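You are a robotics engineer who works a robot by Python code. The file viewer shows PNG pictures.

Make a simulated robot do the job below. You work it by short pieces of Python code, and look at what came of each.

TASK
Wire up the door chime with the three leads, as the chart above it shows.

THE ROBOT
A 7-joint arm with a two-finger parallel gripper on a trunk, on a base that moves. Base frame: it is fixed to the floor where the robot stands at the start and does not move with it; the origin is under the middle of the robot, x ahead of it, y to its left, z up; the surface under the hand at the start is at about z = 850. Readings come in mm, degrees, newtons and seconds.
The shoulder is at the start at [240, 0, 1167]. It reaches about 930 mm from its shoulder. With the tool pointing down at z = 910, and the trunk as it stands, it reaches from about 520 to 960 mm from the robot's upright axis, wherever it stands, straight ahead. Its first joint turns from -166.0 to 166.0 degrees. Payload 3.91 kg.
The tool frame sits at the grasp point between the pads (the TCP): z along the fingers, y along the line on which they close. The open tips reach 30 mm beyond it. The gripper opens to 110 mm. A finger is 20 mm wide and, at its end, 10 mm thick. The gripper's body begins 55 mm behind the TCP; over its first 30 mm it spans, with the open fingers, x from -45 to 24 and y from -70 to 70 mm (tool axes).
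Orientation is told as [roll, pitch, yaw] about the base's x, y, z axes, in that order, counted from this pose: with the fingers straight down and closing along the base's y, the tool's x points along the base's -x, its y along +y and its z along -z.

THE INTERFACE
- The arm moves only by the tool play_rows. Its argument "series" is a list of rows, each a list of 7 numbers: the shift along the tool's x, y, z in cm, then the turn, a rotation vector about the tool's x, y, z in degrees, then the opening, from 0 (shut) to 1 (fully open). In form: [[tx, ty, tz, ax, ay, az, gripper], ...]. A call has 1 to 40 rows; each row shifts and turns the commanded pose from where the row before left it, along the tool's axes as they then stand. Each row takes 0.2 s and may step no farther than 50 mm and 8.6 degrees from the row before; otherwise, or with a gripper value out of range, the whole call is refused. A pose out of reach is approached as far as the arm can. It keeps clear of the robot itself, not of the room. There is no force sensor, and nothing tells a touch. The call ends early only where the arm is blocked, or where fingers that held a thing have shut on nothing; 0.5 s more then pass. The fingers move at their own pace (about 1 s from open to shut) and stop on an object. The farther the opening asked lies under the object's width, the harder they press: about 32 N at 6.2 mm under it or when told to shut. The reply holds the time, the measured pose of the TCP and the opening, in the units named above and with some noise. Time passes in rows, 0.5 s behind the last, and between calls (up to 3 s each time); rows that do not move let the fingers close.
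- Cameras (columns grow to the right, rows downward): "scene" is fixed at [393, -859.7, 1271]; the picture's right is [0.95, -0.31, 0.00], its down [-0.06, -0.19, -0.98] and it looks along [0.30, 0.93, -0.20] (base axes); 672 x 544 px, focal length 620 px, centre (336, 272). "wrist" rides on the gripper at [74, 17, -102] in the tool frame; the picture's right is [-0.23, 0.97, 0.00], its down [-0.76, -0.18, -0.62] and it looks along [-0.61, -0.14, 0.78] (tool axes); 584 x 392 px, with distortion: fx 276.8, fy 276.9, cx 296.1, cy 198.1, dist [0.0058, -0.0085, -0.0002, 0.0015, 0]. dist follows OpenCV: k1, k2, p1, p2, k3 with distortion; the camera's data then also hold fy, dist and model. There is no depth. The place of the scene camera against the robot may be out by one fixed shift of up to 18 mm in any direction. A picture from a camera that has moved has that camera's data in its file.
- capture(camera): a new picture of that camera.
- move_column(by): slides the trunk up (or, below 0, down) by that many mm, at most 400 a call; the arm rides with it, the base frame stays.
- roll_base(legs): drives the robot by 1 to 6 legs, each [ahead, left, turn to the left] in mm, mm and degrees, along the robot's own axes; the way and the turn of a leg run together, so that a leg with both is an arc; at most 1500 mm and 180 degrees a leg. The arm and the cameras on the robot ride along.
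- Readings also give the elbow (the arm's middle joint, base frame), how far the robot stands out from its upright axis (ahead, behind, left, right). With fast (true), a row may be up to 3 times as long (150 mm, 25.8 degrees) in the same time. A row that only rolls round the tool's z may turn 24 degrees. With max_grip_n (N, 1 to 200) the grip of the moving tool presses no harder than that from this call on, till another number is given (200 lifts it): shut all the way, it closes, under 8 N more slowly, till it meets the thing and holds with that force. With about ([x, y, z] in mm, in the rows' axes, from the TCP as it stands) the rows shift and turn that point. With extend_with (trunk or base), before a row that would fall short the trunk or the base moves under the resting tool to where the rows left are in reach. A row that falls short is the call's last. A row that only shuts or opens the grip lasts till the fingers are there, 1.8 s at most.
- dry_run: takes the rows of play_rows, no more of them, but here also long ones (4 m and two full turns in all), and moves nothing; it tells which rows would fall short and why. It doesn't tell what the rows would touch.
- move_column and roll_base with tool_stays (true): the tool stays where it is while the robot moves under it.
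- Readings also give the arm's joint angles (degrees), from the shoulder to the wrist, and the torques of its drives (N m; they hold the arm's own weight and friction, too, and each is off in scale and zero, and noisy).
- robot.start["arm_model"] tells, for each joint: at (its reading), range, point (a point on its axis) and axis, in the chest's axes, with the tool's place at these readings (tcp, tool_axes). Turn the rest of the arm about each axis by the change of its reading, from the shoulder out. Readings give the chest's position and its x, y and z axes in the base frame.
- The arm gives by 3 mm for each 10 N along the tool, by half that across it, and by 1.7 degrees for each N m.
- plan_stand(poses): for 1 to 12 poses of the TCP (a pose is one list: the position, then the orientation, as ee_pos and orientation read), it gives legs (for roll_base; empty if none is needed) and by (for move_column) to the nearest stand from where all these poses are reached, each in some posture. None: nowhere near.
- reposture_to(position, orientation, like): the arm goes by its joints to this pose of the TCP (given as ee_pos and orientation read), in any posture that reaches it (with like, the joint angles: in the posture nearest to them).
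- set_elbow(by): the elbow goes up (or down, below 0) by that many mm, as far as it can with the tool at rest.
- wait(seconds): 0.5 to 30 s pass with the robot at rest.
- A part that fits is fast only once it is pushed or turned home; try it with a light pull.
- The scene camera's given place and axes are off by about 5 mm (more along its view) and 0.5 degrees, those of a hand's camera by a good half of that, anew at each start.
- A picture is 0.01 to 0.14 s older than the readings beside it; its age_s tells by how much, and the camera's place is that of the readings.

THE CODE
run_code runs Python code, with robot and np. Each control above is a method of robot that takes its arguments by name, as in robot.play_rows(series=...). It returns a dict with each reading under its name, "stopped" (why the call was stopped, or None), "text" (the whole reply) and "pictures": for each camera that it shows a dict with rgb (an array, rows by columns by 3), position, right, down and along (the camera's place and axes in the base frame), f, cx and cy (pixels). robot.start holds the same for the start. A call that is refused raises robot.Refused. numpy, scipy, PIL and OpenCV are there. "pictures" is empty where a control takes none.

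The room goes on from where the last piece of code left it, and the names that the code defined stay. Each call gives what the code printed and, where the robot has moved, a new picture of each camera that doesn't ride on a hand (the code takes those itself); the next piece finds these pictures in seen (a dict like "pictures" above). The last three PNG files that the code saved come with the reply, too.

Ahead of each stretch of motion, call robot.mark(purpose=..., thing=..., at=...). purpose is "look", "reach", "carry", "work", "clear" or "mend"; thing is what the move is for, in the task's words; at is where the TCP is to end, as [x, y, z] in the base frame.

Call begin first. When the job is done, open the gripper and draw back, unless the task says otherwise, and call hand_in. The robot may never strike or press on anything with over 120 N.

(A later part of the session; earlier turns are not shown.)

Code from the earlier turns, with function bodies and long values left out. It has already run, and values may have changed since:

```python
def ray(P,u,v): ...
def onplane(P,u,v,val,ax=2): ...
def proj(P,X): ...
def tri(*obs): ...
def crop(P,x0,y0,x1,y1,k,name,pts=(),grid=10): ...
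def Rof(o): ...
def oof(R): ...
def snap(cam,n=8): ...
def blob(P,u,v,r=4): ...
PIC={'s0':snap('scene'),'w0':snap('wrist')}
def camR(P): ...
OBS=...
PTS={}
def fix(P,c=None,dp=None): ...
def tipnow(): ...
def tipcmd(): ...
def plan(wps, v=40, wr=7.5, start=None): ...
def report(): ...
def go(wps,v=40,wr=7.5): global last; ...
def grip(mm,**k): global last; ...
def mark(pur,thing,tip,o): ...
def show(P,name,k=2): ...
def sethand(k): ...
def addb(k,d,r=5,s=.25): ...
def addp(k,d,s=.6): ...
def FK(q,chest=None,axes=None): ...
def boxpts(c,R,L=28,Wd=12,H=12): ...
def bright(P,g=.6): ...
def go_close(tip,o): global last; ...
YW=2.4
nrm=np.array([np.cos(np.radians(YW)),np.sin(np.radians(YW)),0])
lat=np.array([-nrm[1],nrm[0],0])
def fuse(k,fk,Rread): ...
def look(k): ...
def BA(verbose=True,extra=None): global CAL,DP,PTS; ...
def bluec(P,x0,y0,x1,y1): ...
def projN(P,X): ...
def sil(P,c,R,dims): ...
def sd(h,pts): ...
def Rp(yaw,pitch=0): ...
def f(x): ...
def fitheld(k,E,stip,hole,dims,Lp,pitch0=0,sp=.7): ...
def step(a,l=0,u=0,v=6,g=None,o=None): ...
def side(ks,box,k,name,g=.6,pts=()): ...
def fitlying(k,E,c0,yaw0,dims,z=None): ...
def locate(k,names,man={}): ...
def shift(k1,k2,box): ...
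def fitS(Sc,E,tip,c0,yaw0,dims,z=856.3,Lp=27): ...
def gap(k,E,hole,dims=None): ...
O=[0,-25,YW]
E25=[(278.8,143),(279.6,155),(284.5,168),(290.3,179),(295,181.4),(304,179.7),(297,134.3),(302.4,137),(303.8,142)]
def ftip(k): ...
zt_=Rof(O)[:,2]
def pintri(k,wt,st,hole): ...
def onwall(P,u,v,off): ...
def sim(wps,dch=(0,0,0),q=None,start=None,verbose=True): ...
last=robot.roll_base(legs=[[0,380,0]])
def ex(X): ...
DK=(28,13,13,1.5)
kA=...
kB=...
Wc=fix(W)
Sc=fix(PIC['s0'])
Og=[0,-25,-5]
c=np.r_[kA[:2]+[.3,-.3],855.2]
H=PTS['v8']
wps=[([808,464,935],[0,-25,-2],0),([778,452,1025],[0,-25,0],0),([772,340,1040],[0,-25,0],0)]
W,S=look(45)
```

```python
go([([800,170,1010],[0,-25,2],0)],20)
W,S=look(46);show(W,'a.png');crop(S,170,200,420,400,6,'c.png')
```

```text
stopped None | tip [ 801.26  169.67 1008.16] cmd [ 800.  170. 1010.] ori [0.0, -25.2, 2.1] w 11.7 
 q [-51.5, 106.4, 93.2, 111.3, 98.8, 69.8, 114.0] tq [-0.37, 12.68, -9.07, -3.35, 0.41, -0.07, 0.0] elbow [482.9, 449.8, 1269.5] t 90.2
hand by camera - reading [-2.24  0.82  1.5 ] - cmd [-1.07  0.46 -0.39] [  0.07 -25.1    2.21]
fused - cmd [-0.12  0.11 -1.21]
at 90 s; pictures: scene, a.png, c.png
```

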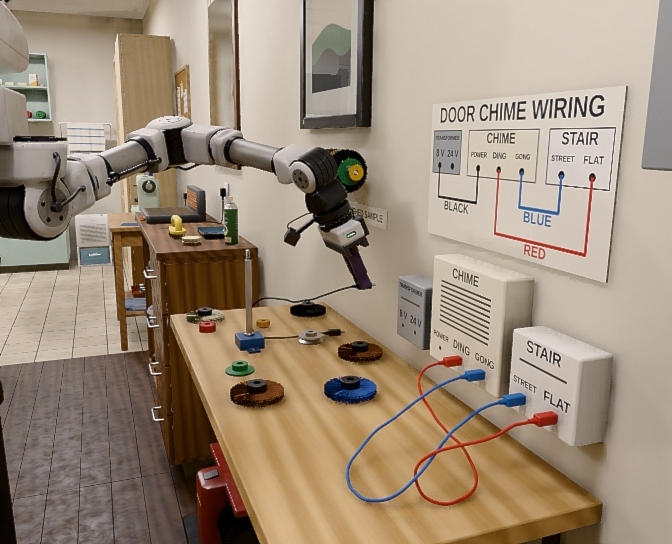

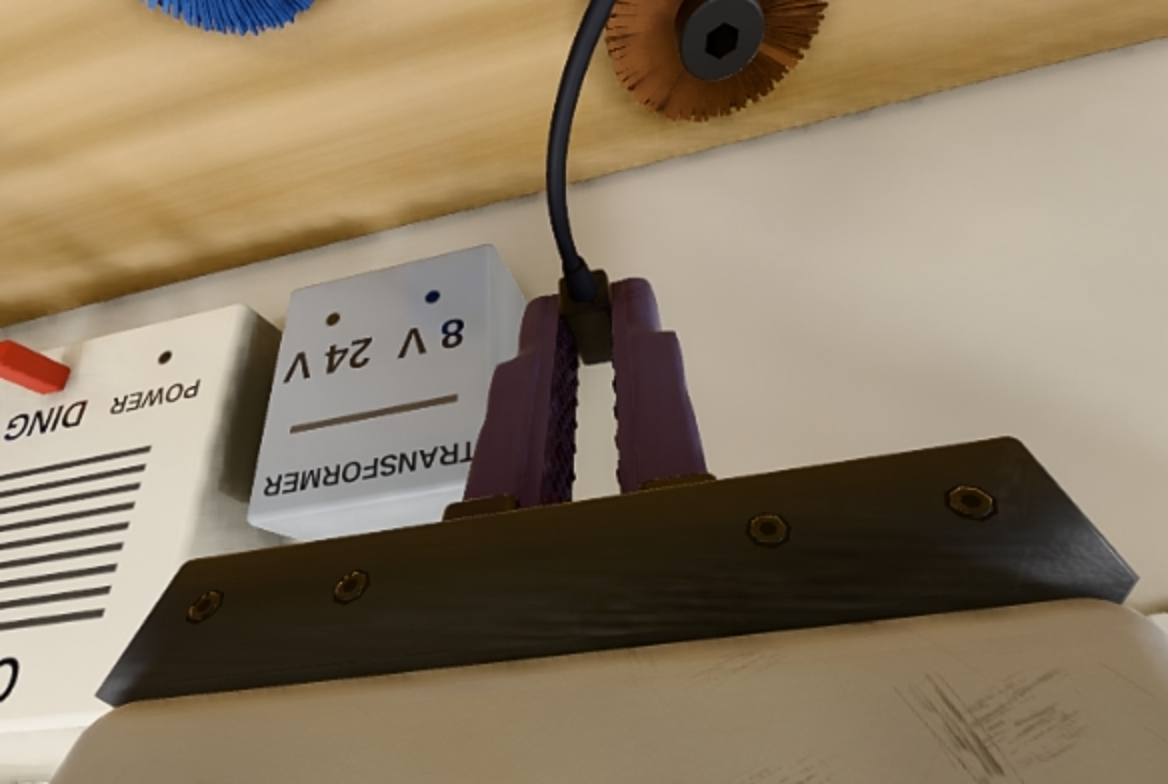

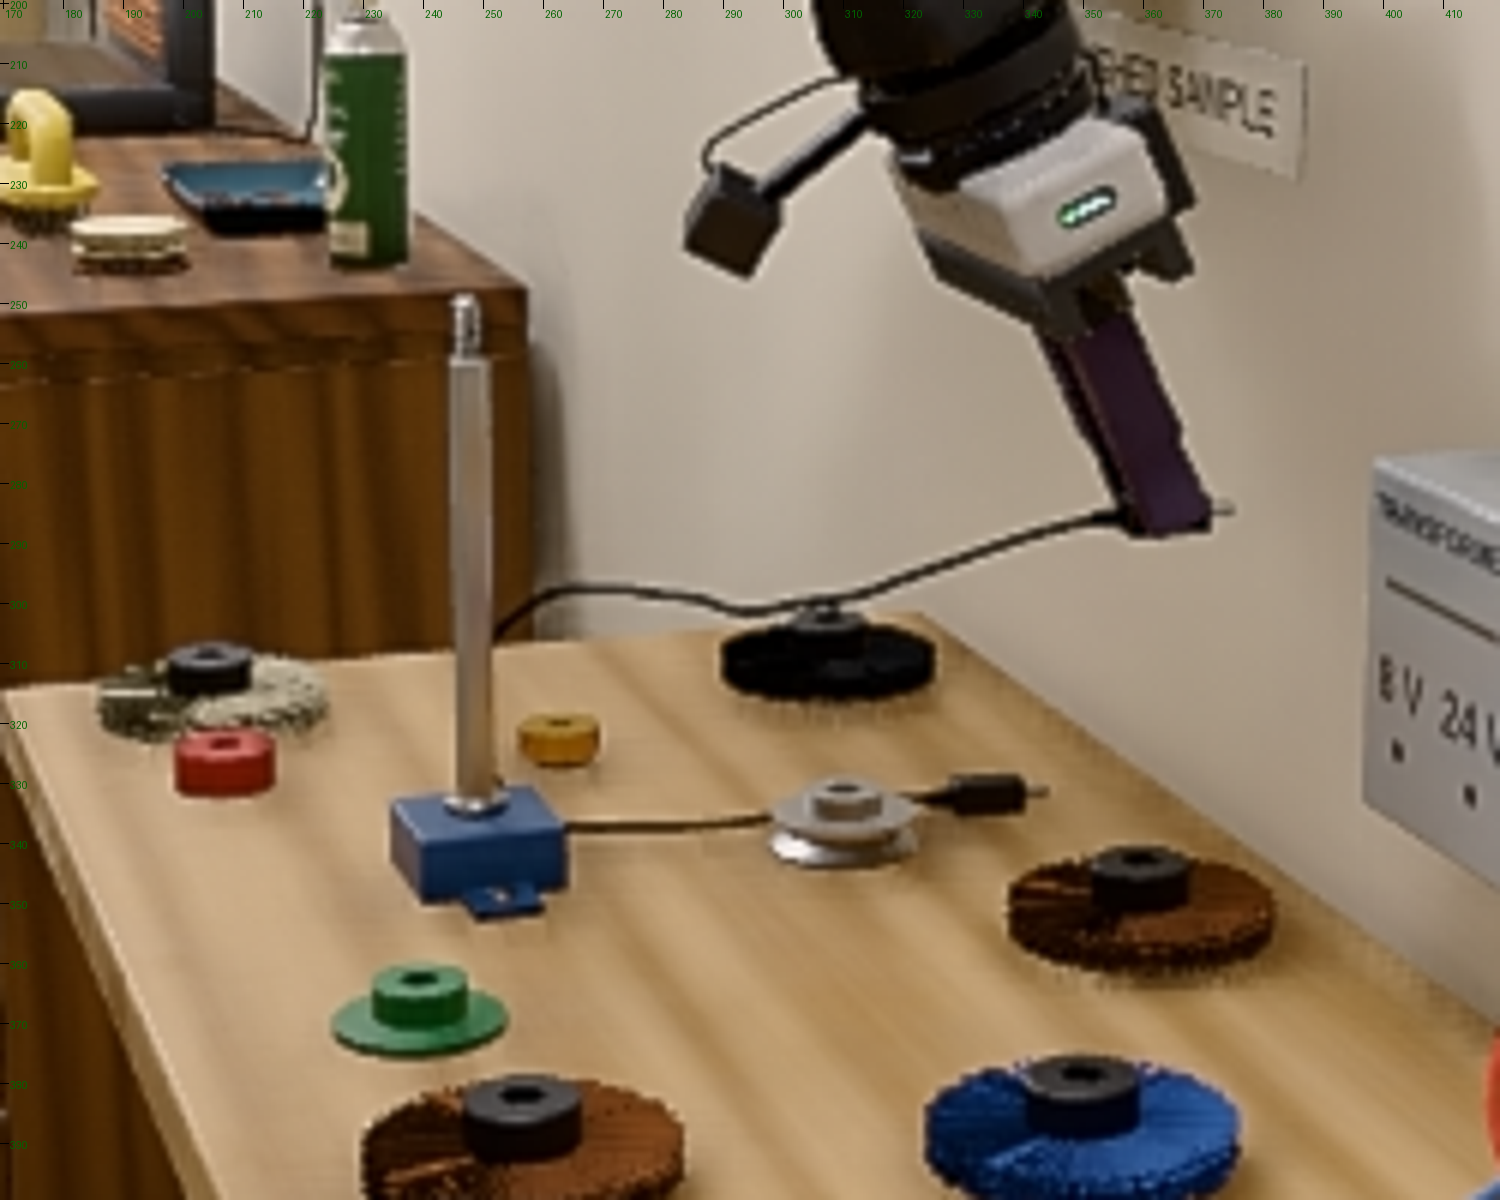

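```python
go([([806,112,968],O,0),(H-37*nrm+1.5*lat+[0,0,-.3],O,0)],20)
W,S=look(47);crop(S,170,200,450,400,5,'a.png');crop(bright(W,.8),272,122,316,200,13,'b.png',E25,grid=5);crop(S,385,315,415,335,30,'c.png',grid=1)
```

```text
stopped None | tip [811.91  97.53 948.83] cmd [812.14  98.73 949.57] ori [0.0, -25.1, 2.4] w 11.7 
 q [-39.3, 102.2, 100.1, 107.0, 105.9, 68.9, 104.6] tq [-0.18, 15.92, -8.98, -2.69, 0.51, 0.18, 0.06] elbow [536.7, 395.7, 1237.2] t 92.2
hand by camera - reading [-0.02  1.99  1.41] - cmd [-0.29  0.79  0.66] [ -0.03 -25.04   2.65]
fused - cmd [-0.09 -0.34 -0.1 ]
at 92 s; pictures: scene, a.png, b.png, c.png
```

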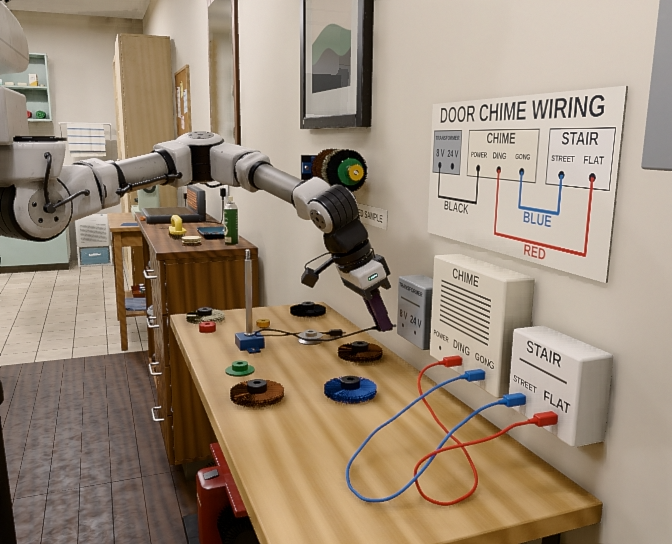

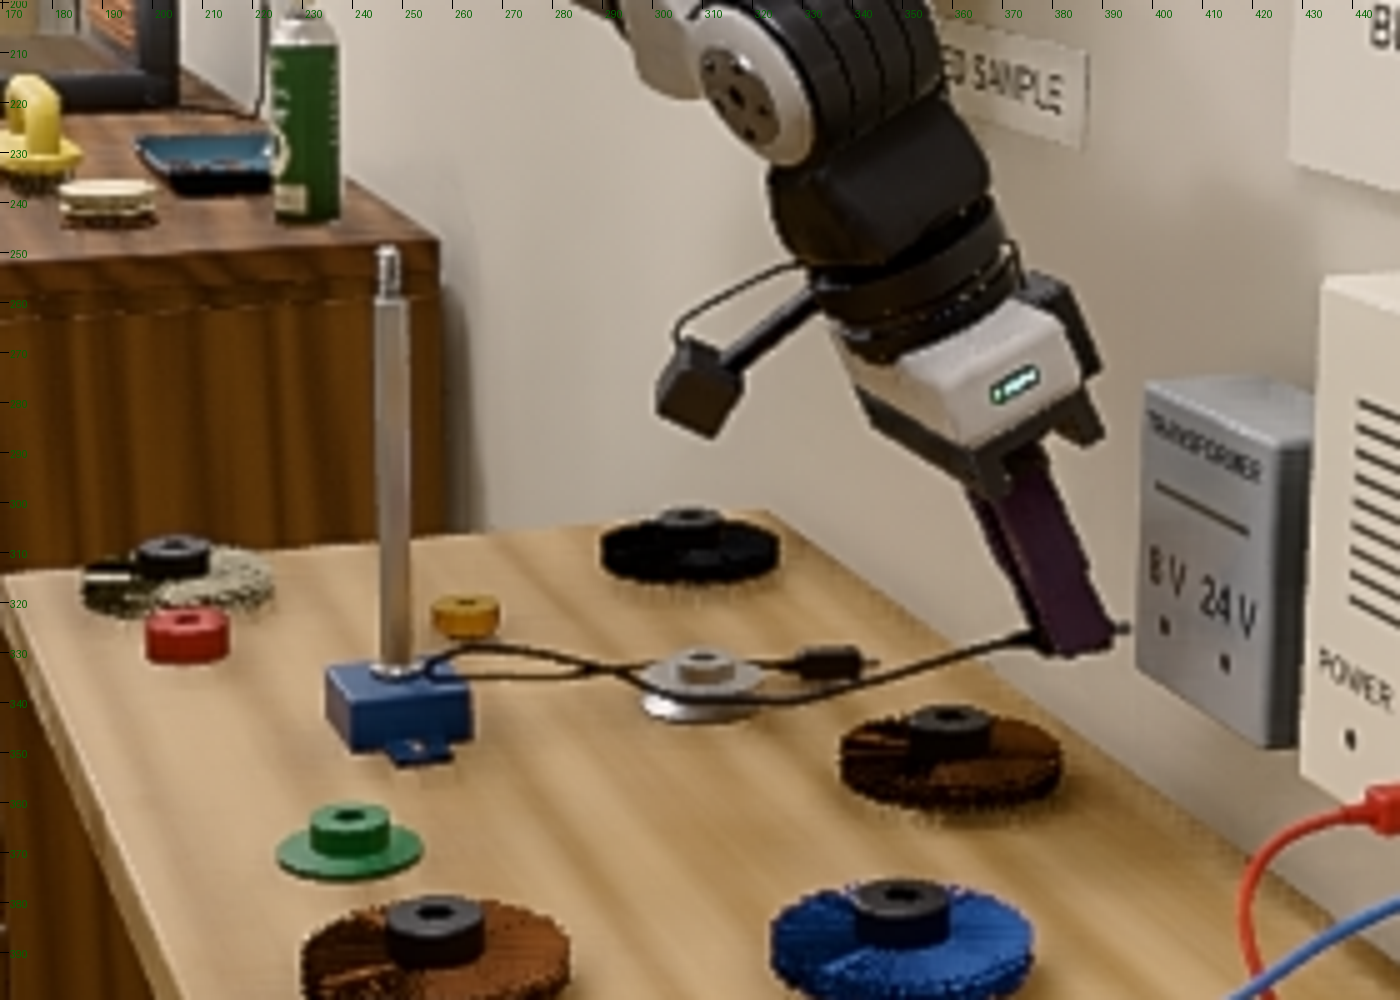

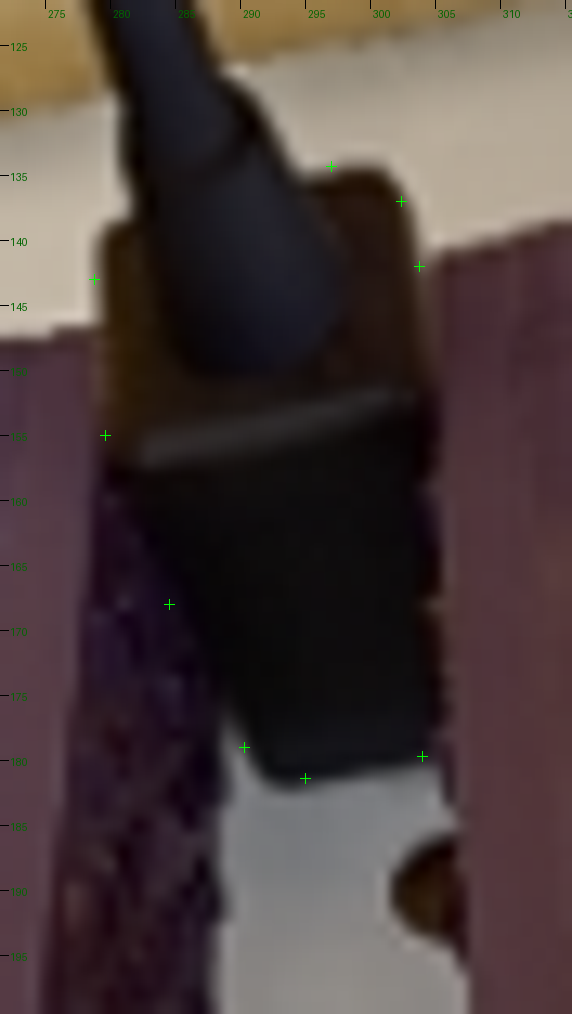

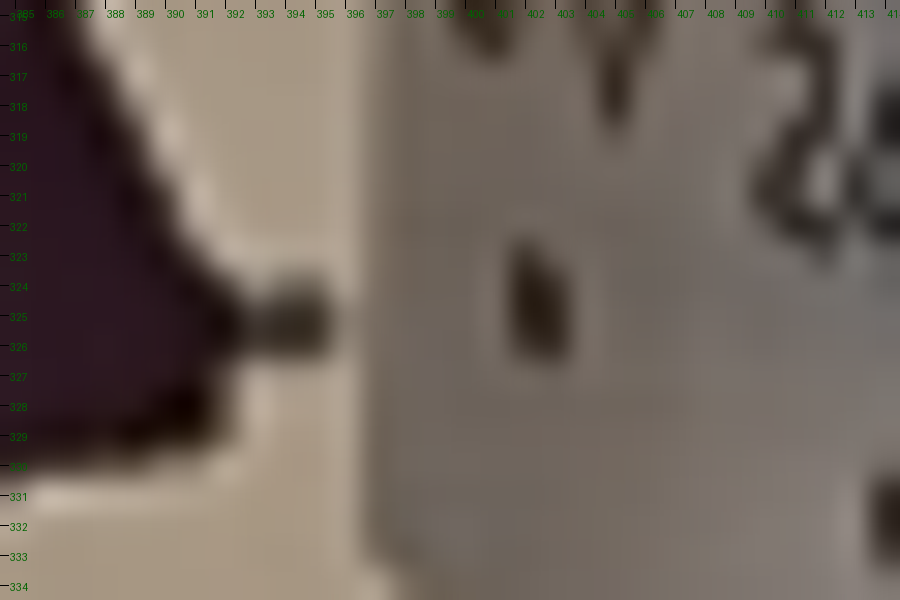

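```python
locate(47,['power','v24'],dict(v8=(306.2,190.0)))
a,l,u=pintri(47,(304.4,180.7),(395.7,325.1),'v8')
assert abs(l)<2.5 and abs(u)<2 and a<16
step(a-3,l*.9,u)
W,S=look(48);t0=locate(48,['power','v24']);print(proj(fix(W,dp=DP['w48']),PTS['v8']))
crop(bright(W,.7),284,168,316,198,24,'a.png',grid=2);crop(S,385,315,415,335,30,'b.png',grid=1);show(W,'c.png')
```

```text
located ['v8', 'power', 'v24'] [-1.23  0.31 -0.23 -0.01  0.02 -0.04] res [ 1.58  0.07  1.1   0.25 -2.87 -0.26]
tip seen [811.83  97.22 949.76] minus cmd [-0.31 -1.51  0.19]
tri: along 13.38 lat -0.10 up -0.53 [0.15, 0.15] range 171.7551182855039
stopped None | tip [825.22  98.4  947.93] cmd [822.52  99.08 949.04] ori [-0.1, -25.1, 2.5] w 11.7 
 q [-38.4, 101.8, 100.3, 104.5, 105.5, 68.6, 106.2] tq [-0.5, 15.33, -8.82, -1.95, 0.45, -0.03, 0.03] elbow [536.2, 394.2, 1233.7] t 92.9
hand by camera - reading [-1.12  2.82  0.27] - cmd [ 1.53  2.17 -0.86] [  0.08 -25.04   2.66]
fused - cmd [ 1.95  0.37 -0.81]
located ['power', 'v24'] [-2.22  0.26  0.7  -0.02 -0.05 -0.12] res [ 0.6   0.58 -0.91 -0.5 ]
tip seen [824.87  97.   947.96] minus cmd [ 2.35 -2.08 -1.08]
[305.82 182.81]
at 93 s; pictures: scene, a.png, b.png, c.png
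```

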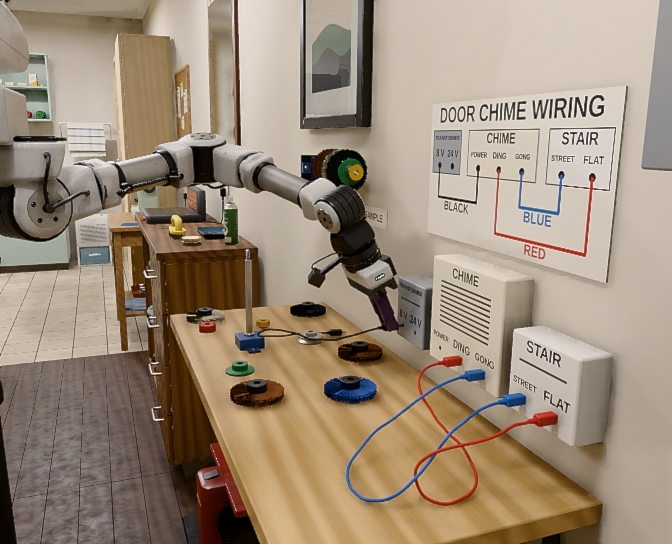

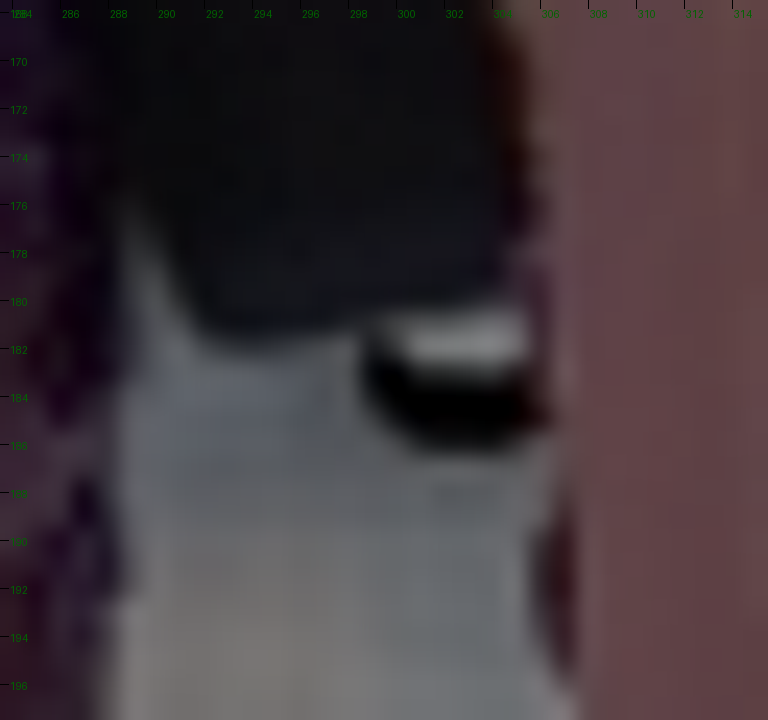

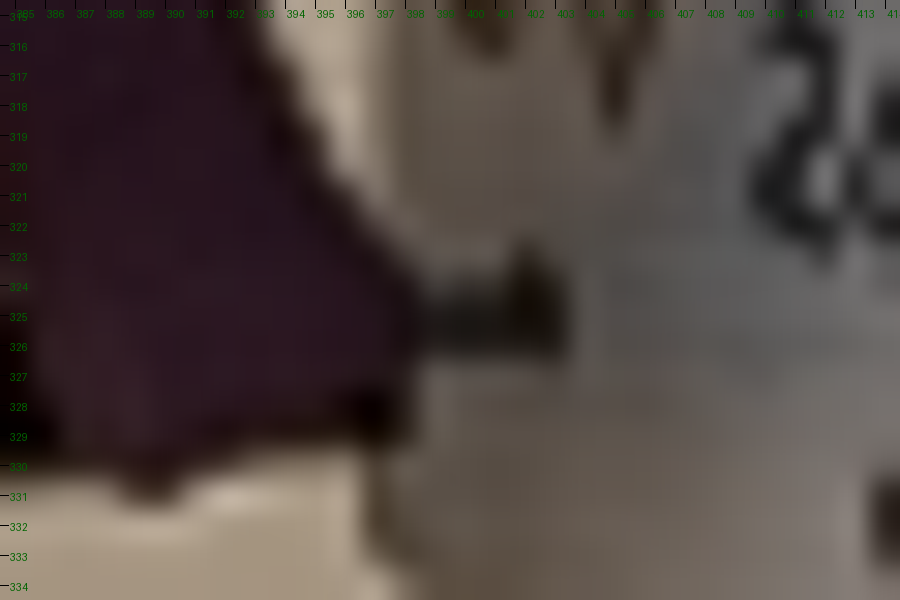

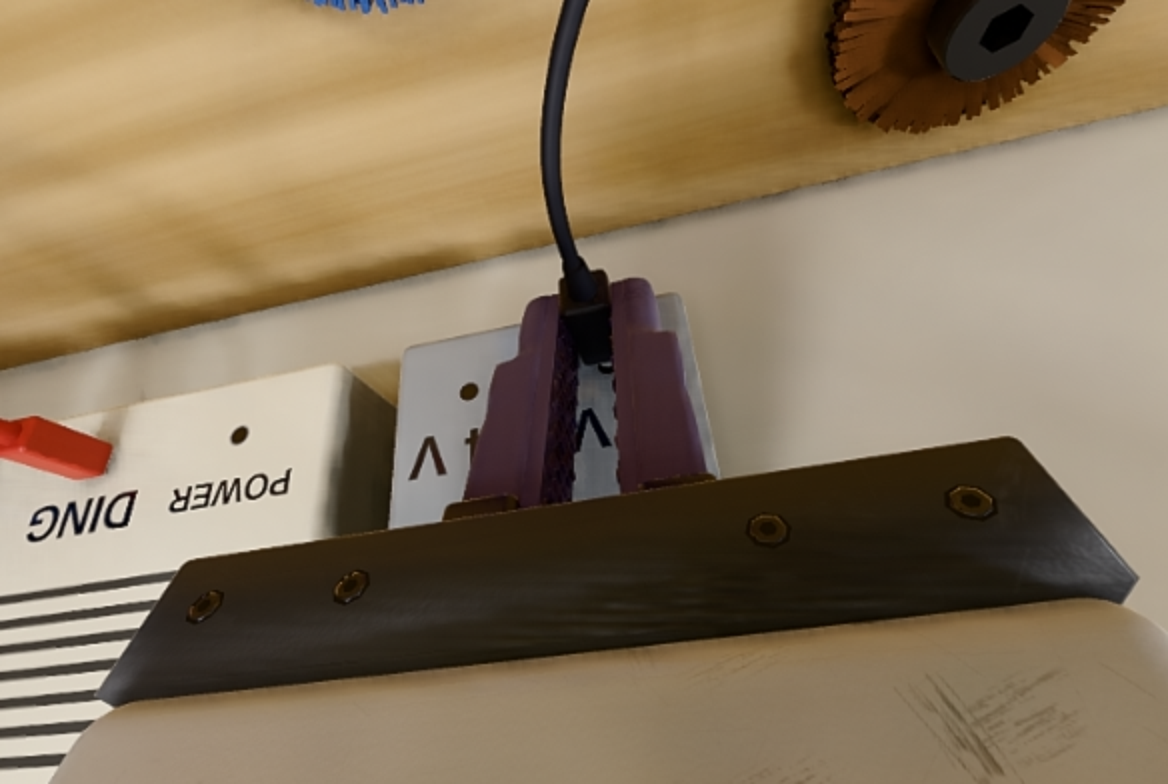

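```python
mark('work','press black plug into TRANSFORMER 8 V',tipcmd()+14*nrm,O)
t0=locate(48,['power'],dict(v8=(303.2,182.1)))
b=tipcmd()-.5*lat+[0,0,.9]
go([(b+.3*nrm,O,0),(b+7*nrm,O,0)],v=2);look(49);t=locate(49,['power']);adv=(t-t0)@nrm;print('advance',adv,shift('s48','s49',(378,322,394,334)))
if adv>4:
    step(9,0,0,v=4);look(50);print('advance',(locate(50,['power'])-t0)@nrm)
    side(['w48','w50'],(268,122,316,192),10,'a.png',pts=E25);side(['s49','s50'],(370,305,420,340),14,'b.png')
```

```text
located ['v8', 'power'] [-0.64  0.66 -0.71 -0.04 -0.08 -0.01] res [ 0.07  0.05 -0.19  0.06]
tip seen [824.08  98.61 949.17] minus cmd [ 1.56 -0.47  0.13]
stopped None | tip [827.67  97.4  948.37] cmd [829.54  98.87 949.94] ori [0.1, -24.8, 2.5] w 11.7 
 q [-37.9, 101.8, 100.3, 103.3, 104.8, 68.7, 107.1] tq [0.02, 16.25, -11.04, -4.0, 1.31, -0.54, 0.09] elbow [540.7, 392.4, 1234.5] t 94.4
hand by camera - reading [0.51 0.6  0.48] - cmd [-1.26 -0.94 -1.05] [  0.16 -24.69   2.63]
fused - cmd [-1.38 -0.91 -0.99]
located ['power'] [-0.23  0.75 -0.19 -0.05 -0.02 -0.03] res [-0.04  0.13]
tip seen [828.22  97.64 949.73] minus cmd [-1.32 -1.23 -0.21]
advance 4.086718125896774 [ 2.07 -0.56]
stopped None | tip [833.83  98.51 949.16] cmd [838.53  99.25 949.94] ori [0.1, -24.3, 2.6] w 11.7 
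 q [-37.3, 101.6, 100.3, 101.6, 104.1, 68.6, 108.5] tq [-0.78, 17.62, -11.25, -5.5, 2.25, -0.95, 0.07] elbow [540.4, 388.4, 1232.7] t 95.8
hand by camera - reading [ 0.65  0.22 -0.07] - cmd [-3.71 -0.6  -0.7 ] [  0.03 -24.28   2.58]
fused - cmd [-3.83 -0.69 -0.36]
located ['power'] [-0.28  0.41 -0.21 -0.03 -0.03 -0.02] res [-0.05  0.07]
tip seen [834.33  98.21 949.91] minus cmd [-4.19 -1.04 -0.03]
advance 10.223523235000734
at 96 s; pictures: scene, a.png, b.png
```

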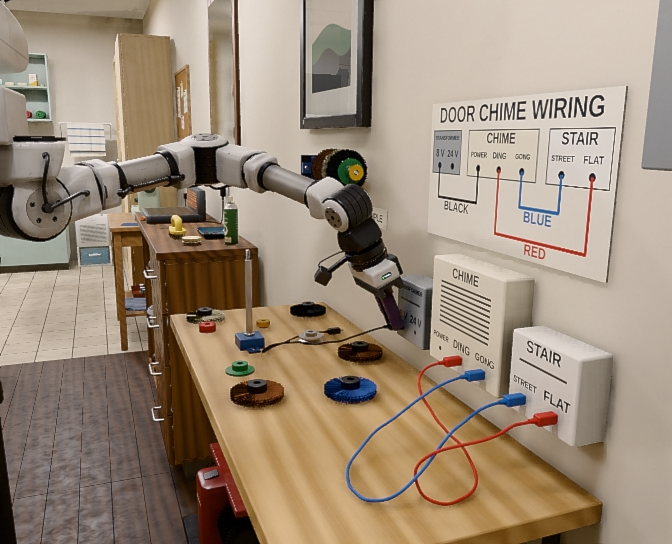

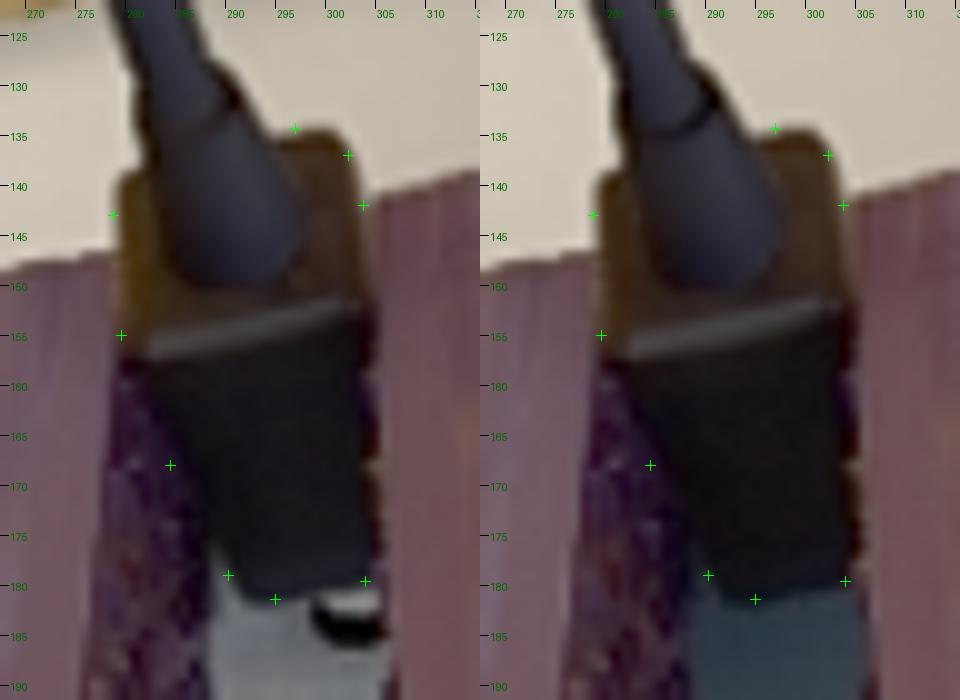

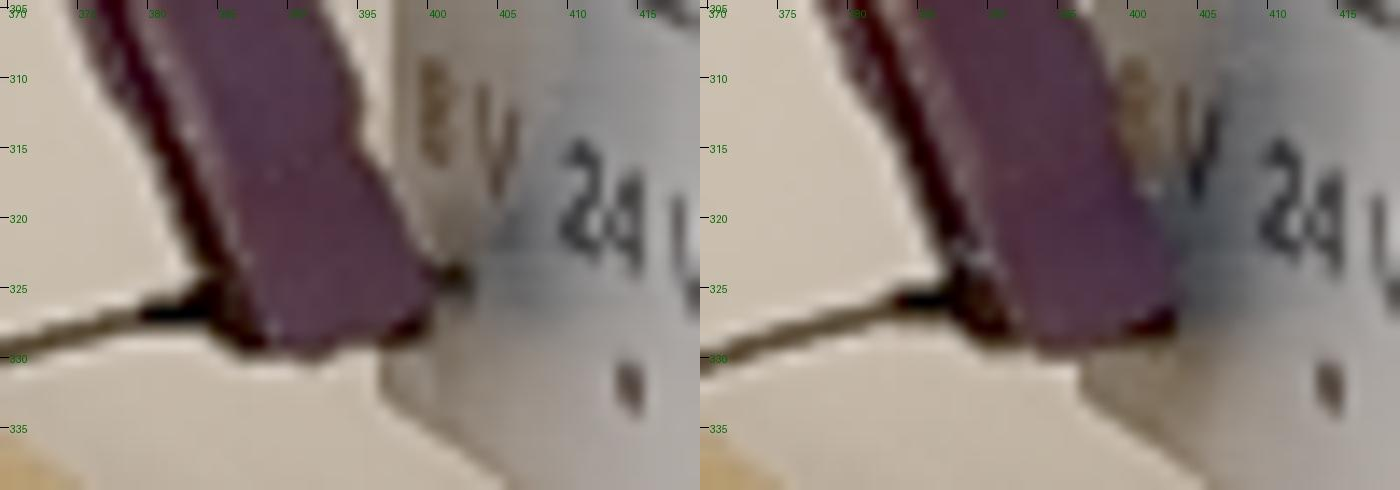

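```python
bx=(380,321,397,334)
step(3.5,0,0,v=3);look(51);print(shift('s50','s51',bx),(locate(51,['power'])-t0)@nrm)
side(['w48','w51'],(268,122,316,192),10,'a.png',pts=E25);side(['s50','s51'],(370,305,420,340),14,'b.png');crop(PIC['s51'],220,290,420,380,7,'c.png')
```

```text
stopped None | tip [833.34  98.9  948.87] cmd [842.02  99.39 949.94] ori [0.1, -23.9, 2.6] w 11.7 
 q [-37.1, 101.5, 100.3, 101.1, 103.6, 68.9, 108.9] tq [-2.26, 20.4, -12.45, -7.9, 3.72, -1.66, 0.2] elbow [542.5, 389.4, 1234.5] t 96.5
hand by camera - reading [ 1.79 -0.12 -0.2 ] - cmd [-6.37 -0.68 -1.03] [  0.23 -23.82   2.74]
fused - cmd [-7.12 -0.88 -0.87]
located ['power'] [-0.24  1.04 -0.21 -0.07 -0.02 -0.04] res [-0.04  0.17]
tip seen [834.69  98.15 949.94] minus cmd [-7.34 -1.25 -0.  ]
[ 0.12 -0.18] 10.571809859633257
at 97 s; pictures: scene, a.png, b.png, c.png
```

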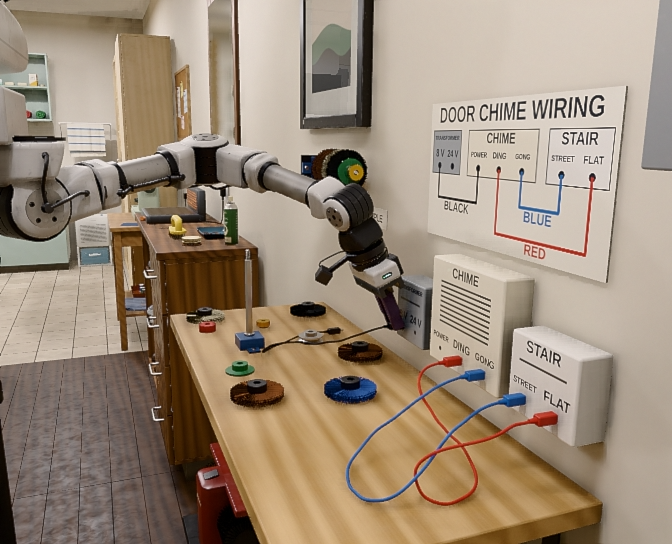

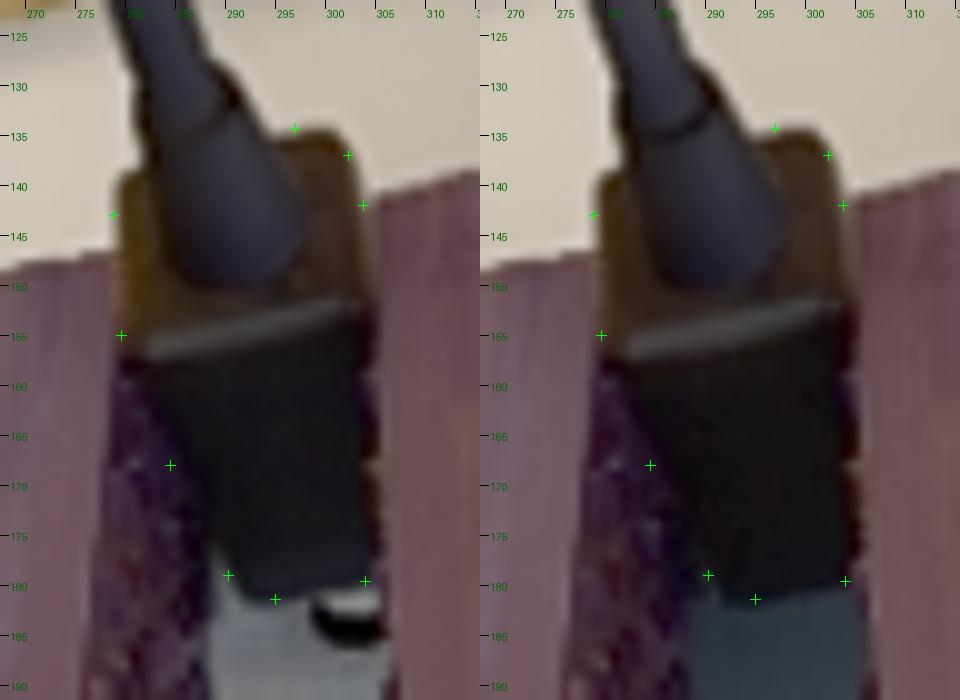

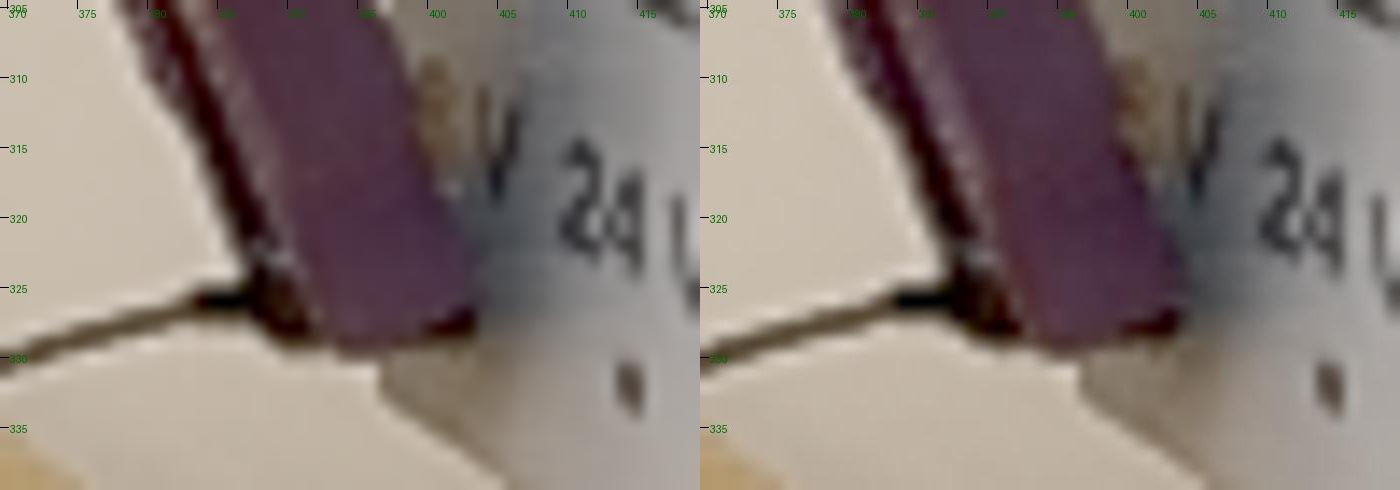

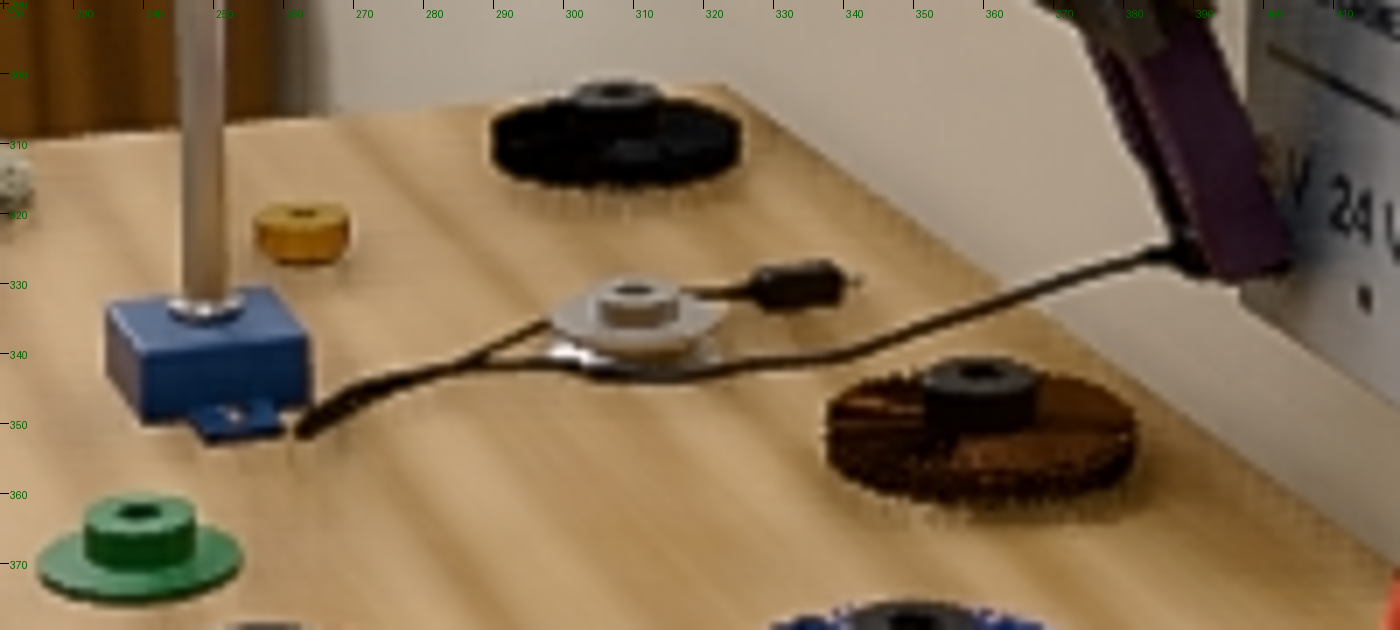

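```python
gap('s51',[(403.7,327),(401,328.7),(390,329.5),(387,327.8)],'v8',DK)
Sc=fix(PIC['s51']);soff=np.array([o[2:4] for o in OBS if o[0]=='s0' and o[1]=='v8'][0])-proj(Sc,H);h=sil(Sc,H-14*nrm,Rp(YW),DK)
crop(bright(PIC['s51']),378,315,412,335,36,'a.png',(h.points[h.vertices]+soff),1)
locate(51,['power']);Wc=fix(PIC['w51'],dp=DP['w51']);h=sil(Wc,H-14*nrm,Rp(YW),DK)
crop(bright(PIC['w51'],.5),200,120,330,220,9,'b.png',list(h.points[h.vertices])+[proj(Wc,PTS['v24'])],5)
```

```text
v8 gap 0.03213809551015423 dz 1.5301909911562745 [-0.02  0.15 -0.18  0.05]
located ['power'] [-0.24  1.04 -0.21 -0.07 -0.02 -0.04] res [-0.04  0.17]
tip seen [834.69  98.15 949.94] minus cmd [-7.34 -1.25 -0.  ]
at 97 s; pictures: a.png, b.png
```

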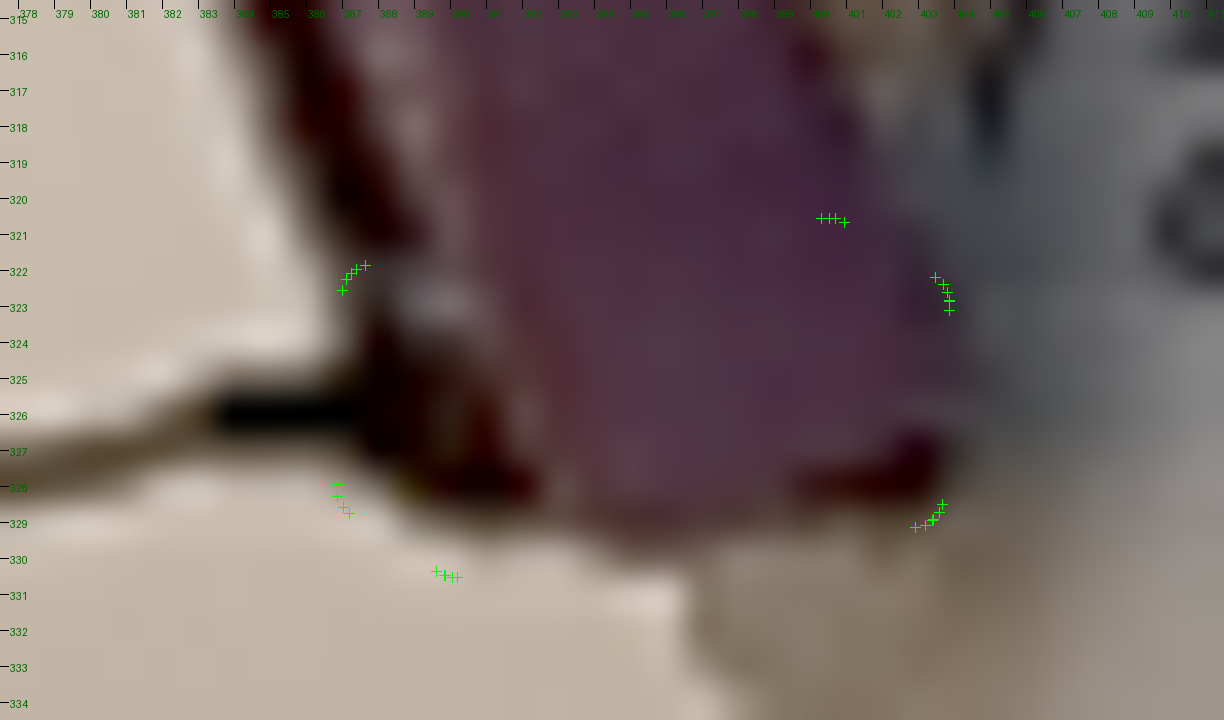

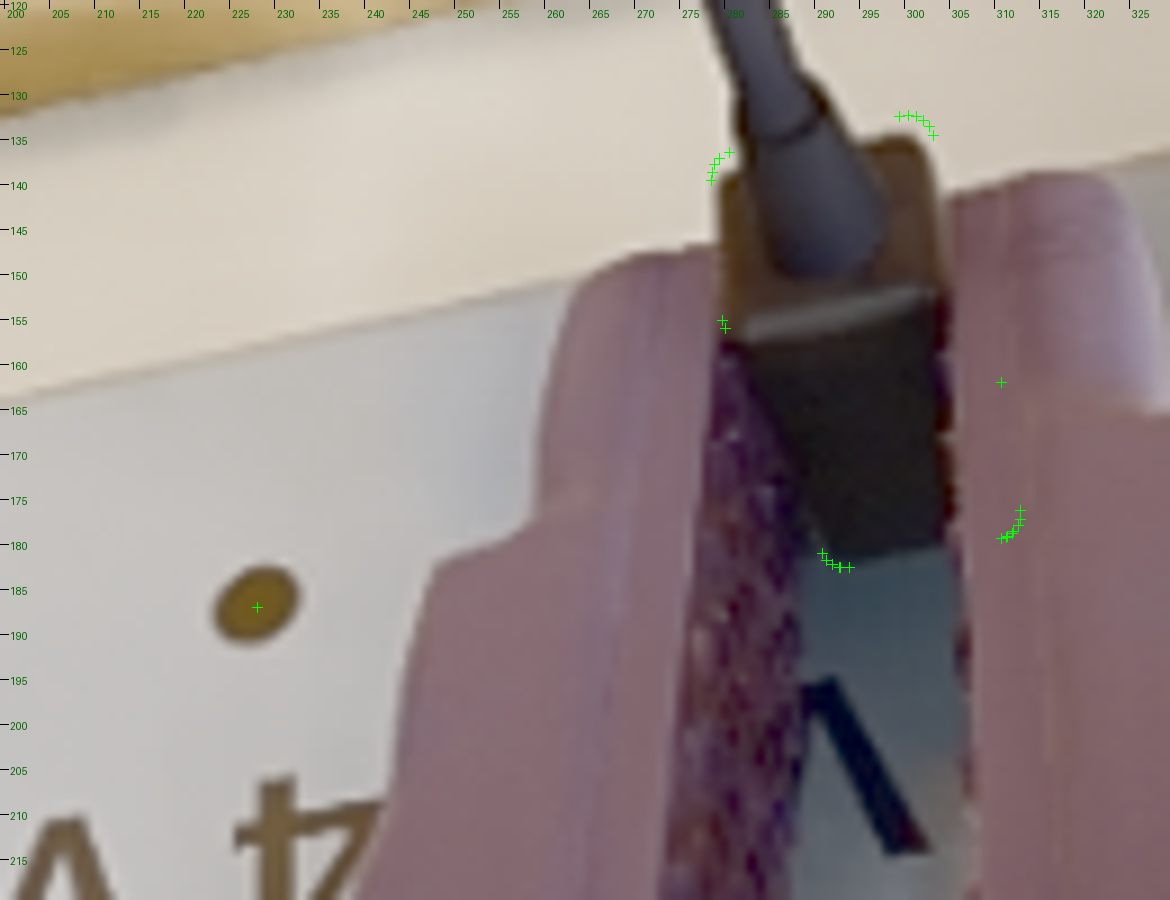

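```python
mark('work','light pull on black plug in 8 V',tipcmd()-9*nrm,O)
step(-9.3,0,0,v=4);look(52);s_=shift('s51','s52',bx);print(s_,(locate(52,['power'])-t0)@nrm)
crop(PIC['s52'],290,315,350,345,20,'c.png',grid=5)
```

```text
stopped None | tip [834.22  98.62 947.93] cmd [832.73  99.01 949.94] ori [-0.1, -25.1, 2.6] w 11.7 
 q [-37.7, 101.7, 100.4, 102.4, 105.1, 68.2, 107.6] tq [-1.43, 17.04, -9.49, -1.0, -0.04, 0.58, 0.01] elbow [541.1, 393.7, 1232.0] t 97.7
hand by camera - reading [0.25 1.2  0.74] - cmd [ 1.69  0.83 -1.29] [ -0.06 -25.11   2.68]
fused - cmd [ 2.11 -0.04 -1.34]
located ['power'] [-0.56  0.73 -0.41 -0.05 -0.05 -0.03] res [-0.09  0.12]
tip seen [834.8   98.19 949.49] minus cmd [ 2.06 -0.81 -0.45]
[-0.01  0.39] 10.684930462497064
at 98 s; pictures: scene, c.png
```

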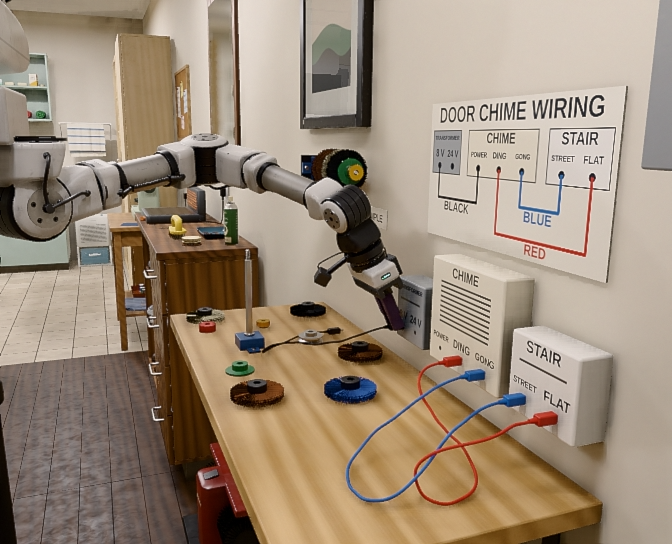

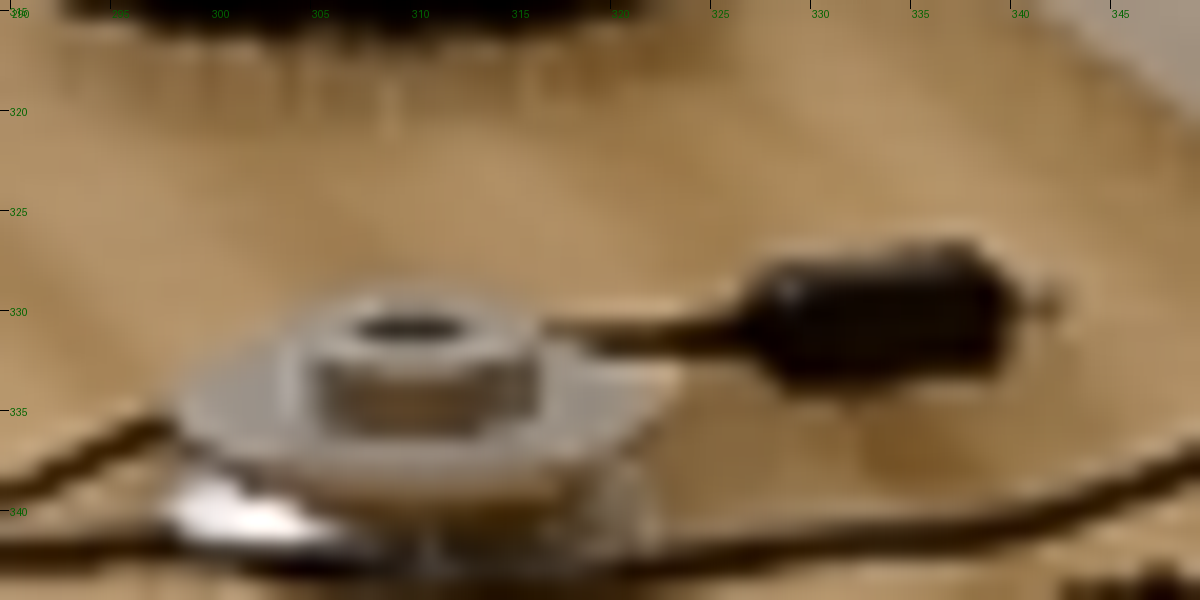

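```python
mark('clear','black plug in 8 V',tipcmd()-35*zt_,O)
grip(38)
mark('reach','black lead, second plug',[809,384,856],[0,-24,0])
wps=[(tipcmd()-35*zt_-4*nrm,O,38),([792,200,1020],[0,-24,1],38),([790,340,1012],[0,-24,0],38),([802,385,935],[0,-24,0],38)]
sim(wps);go(wps,34)
W,S=look(53);show(W,'a.png');crop(S,200,160,440,380,5,'c.png');crop(bright(W),270,35,330,120,11,'b.png',grid=5)
```

```text
stopped None | tip [831.96  98.83 949.06] cmd [832.73  99.01 949.94] ori [-0.1, -25.2, 2.6] w 37.7 
 q [-37.9, 101.8, 100.4, 102.9, 105.2, 68.1, 107.4] tq [-0.07, 15.56, -9.37, -2.12, 0.29, 0.19, 0.09] elbow [538.8, 391.5, 1236.0] t 98.7
q [-72.51  96.98  98.2  103.57  98.62  60.04 145.34] elbow [ 380.9   532.19 1206.59] min axis dist post/sample [ 56.82 123.97] end [ 69.03 142.38]
stopped None | tip [801.75 386.47 933.72] cmd [802. 385. 935.] ori [-0.2, -24.1, -0.1] w 37.7 
 q [-72.6, 96.8, 98.1, 103.4, 98.5, 59.9, 145.9] tq [-0.44, 15.75, -10.0, -1.5, 0.15, -0.28, 0.04] elbow [378.4, 532.5, 1203.0] t 102.0
hand by camera - reading [-0.58  0.1   1.52] - cmd [-0.88  1.7   0.21] [ -0.24 -24.03   0.02]
fused - cmd [-0.53  1.36 -1.08]
at 102 s; pictures: scene, a.png, c.png, b.png
```

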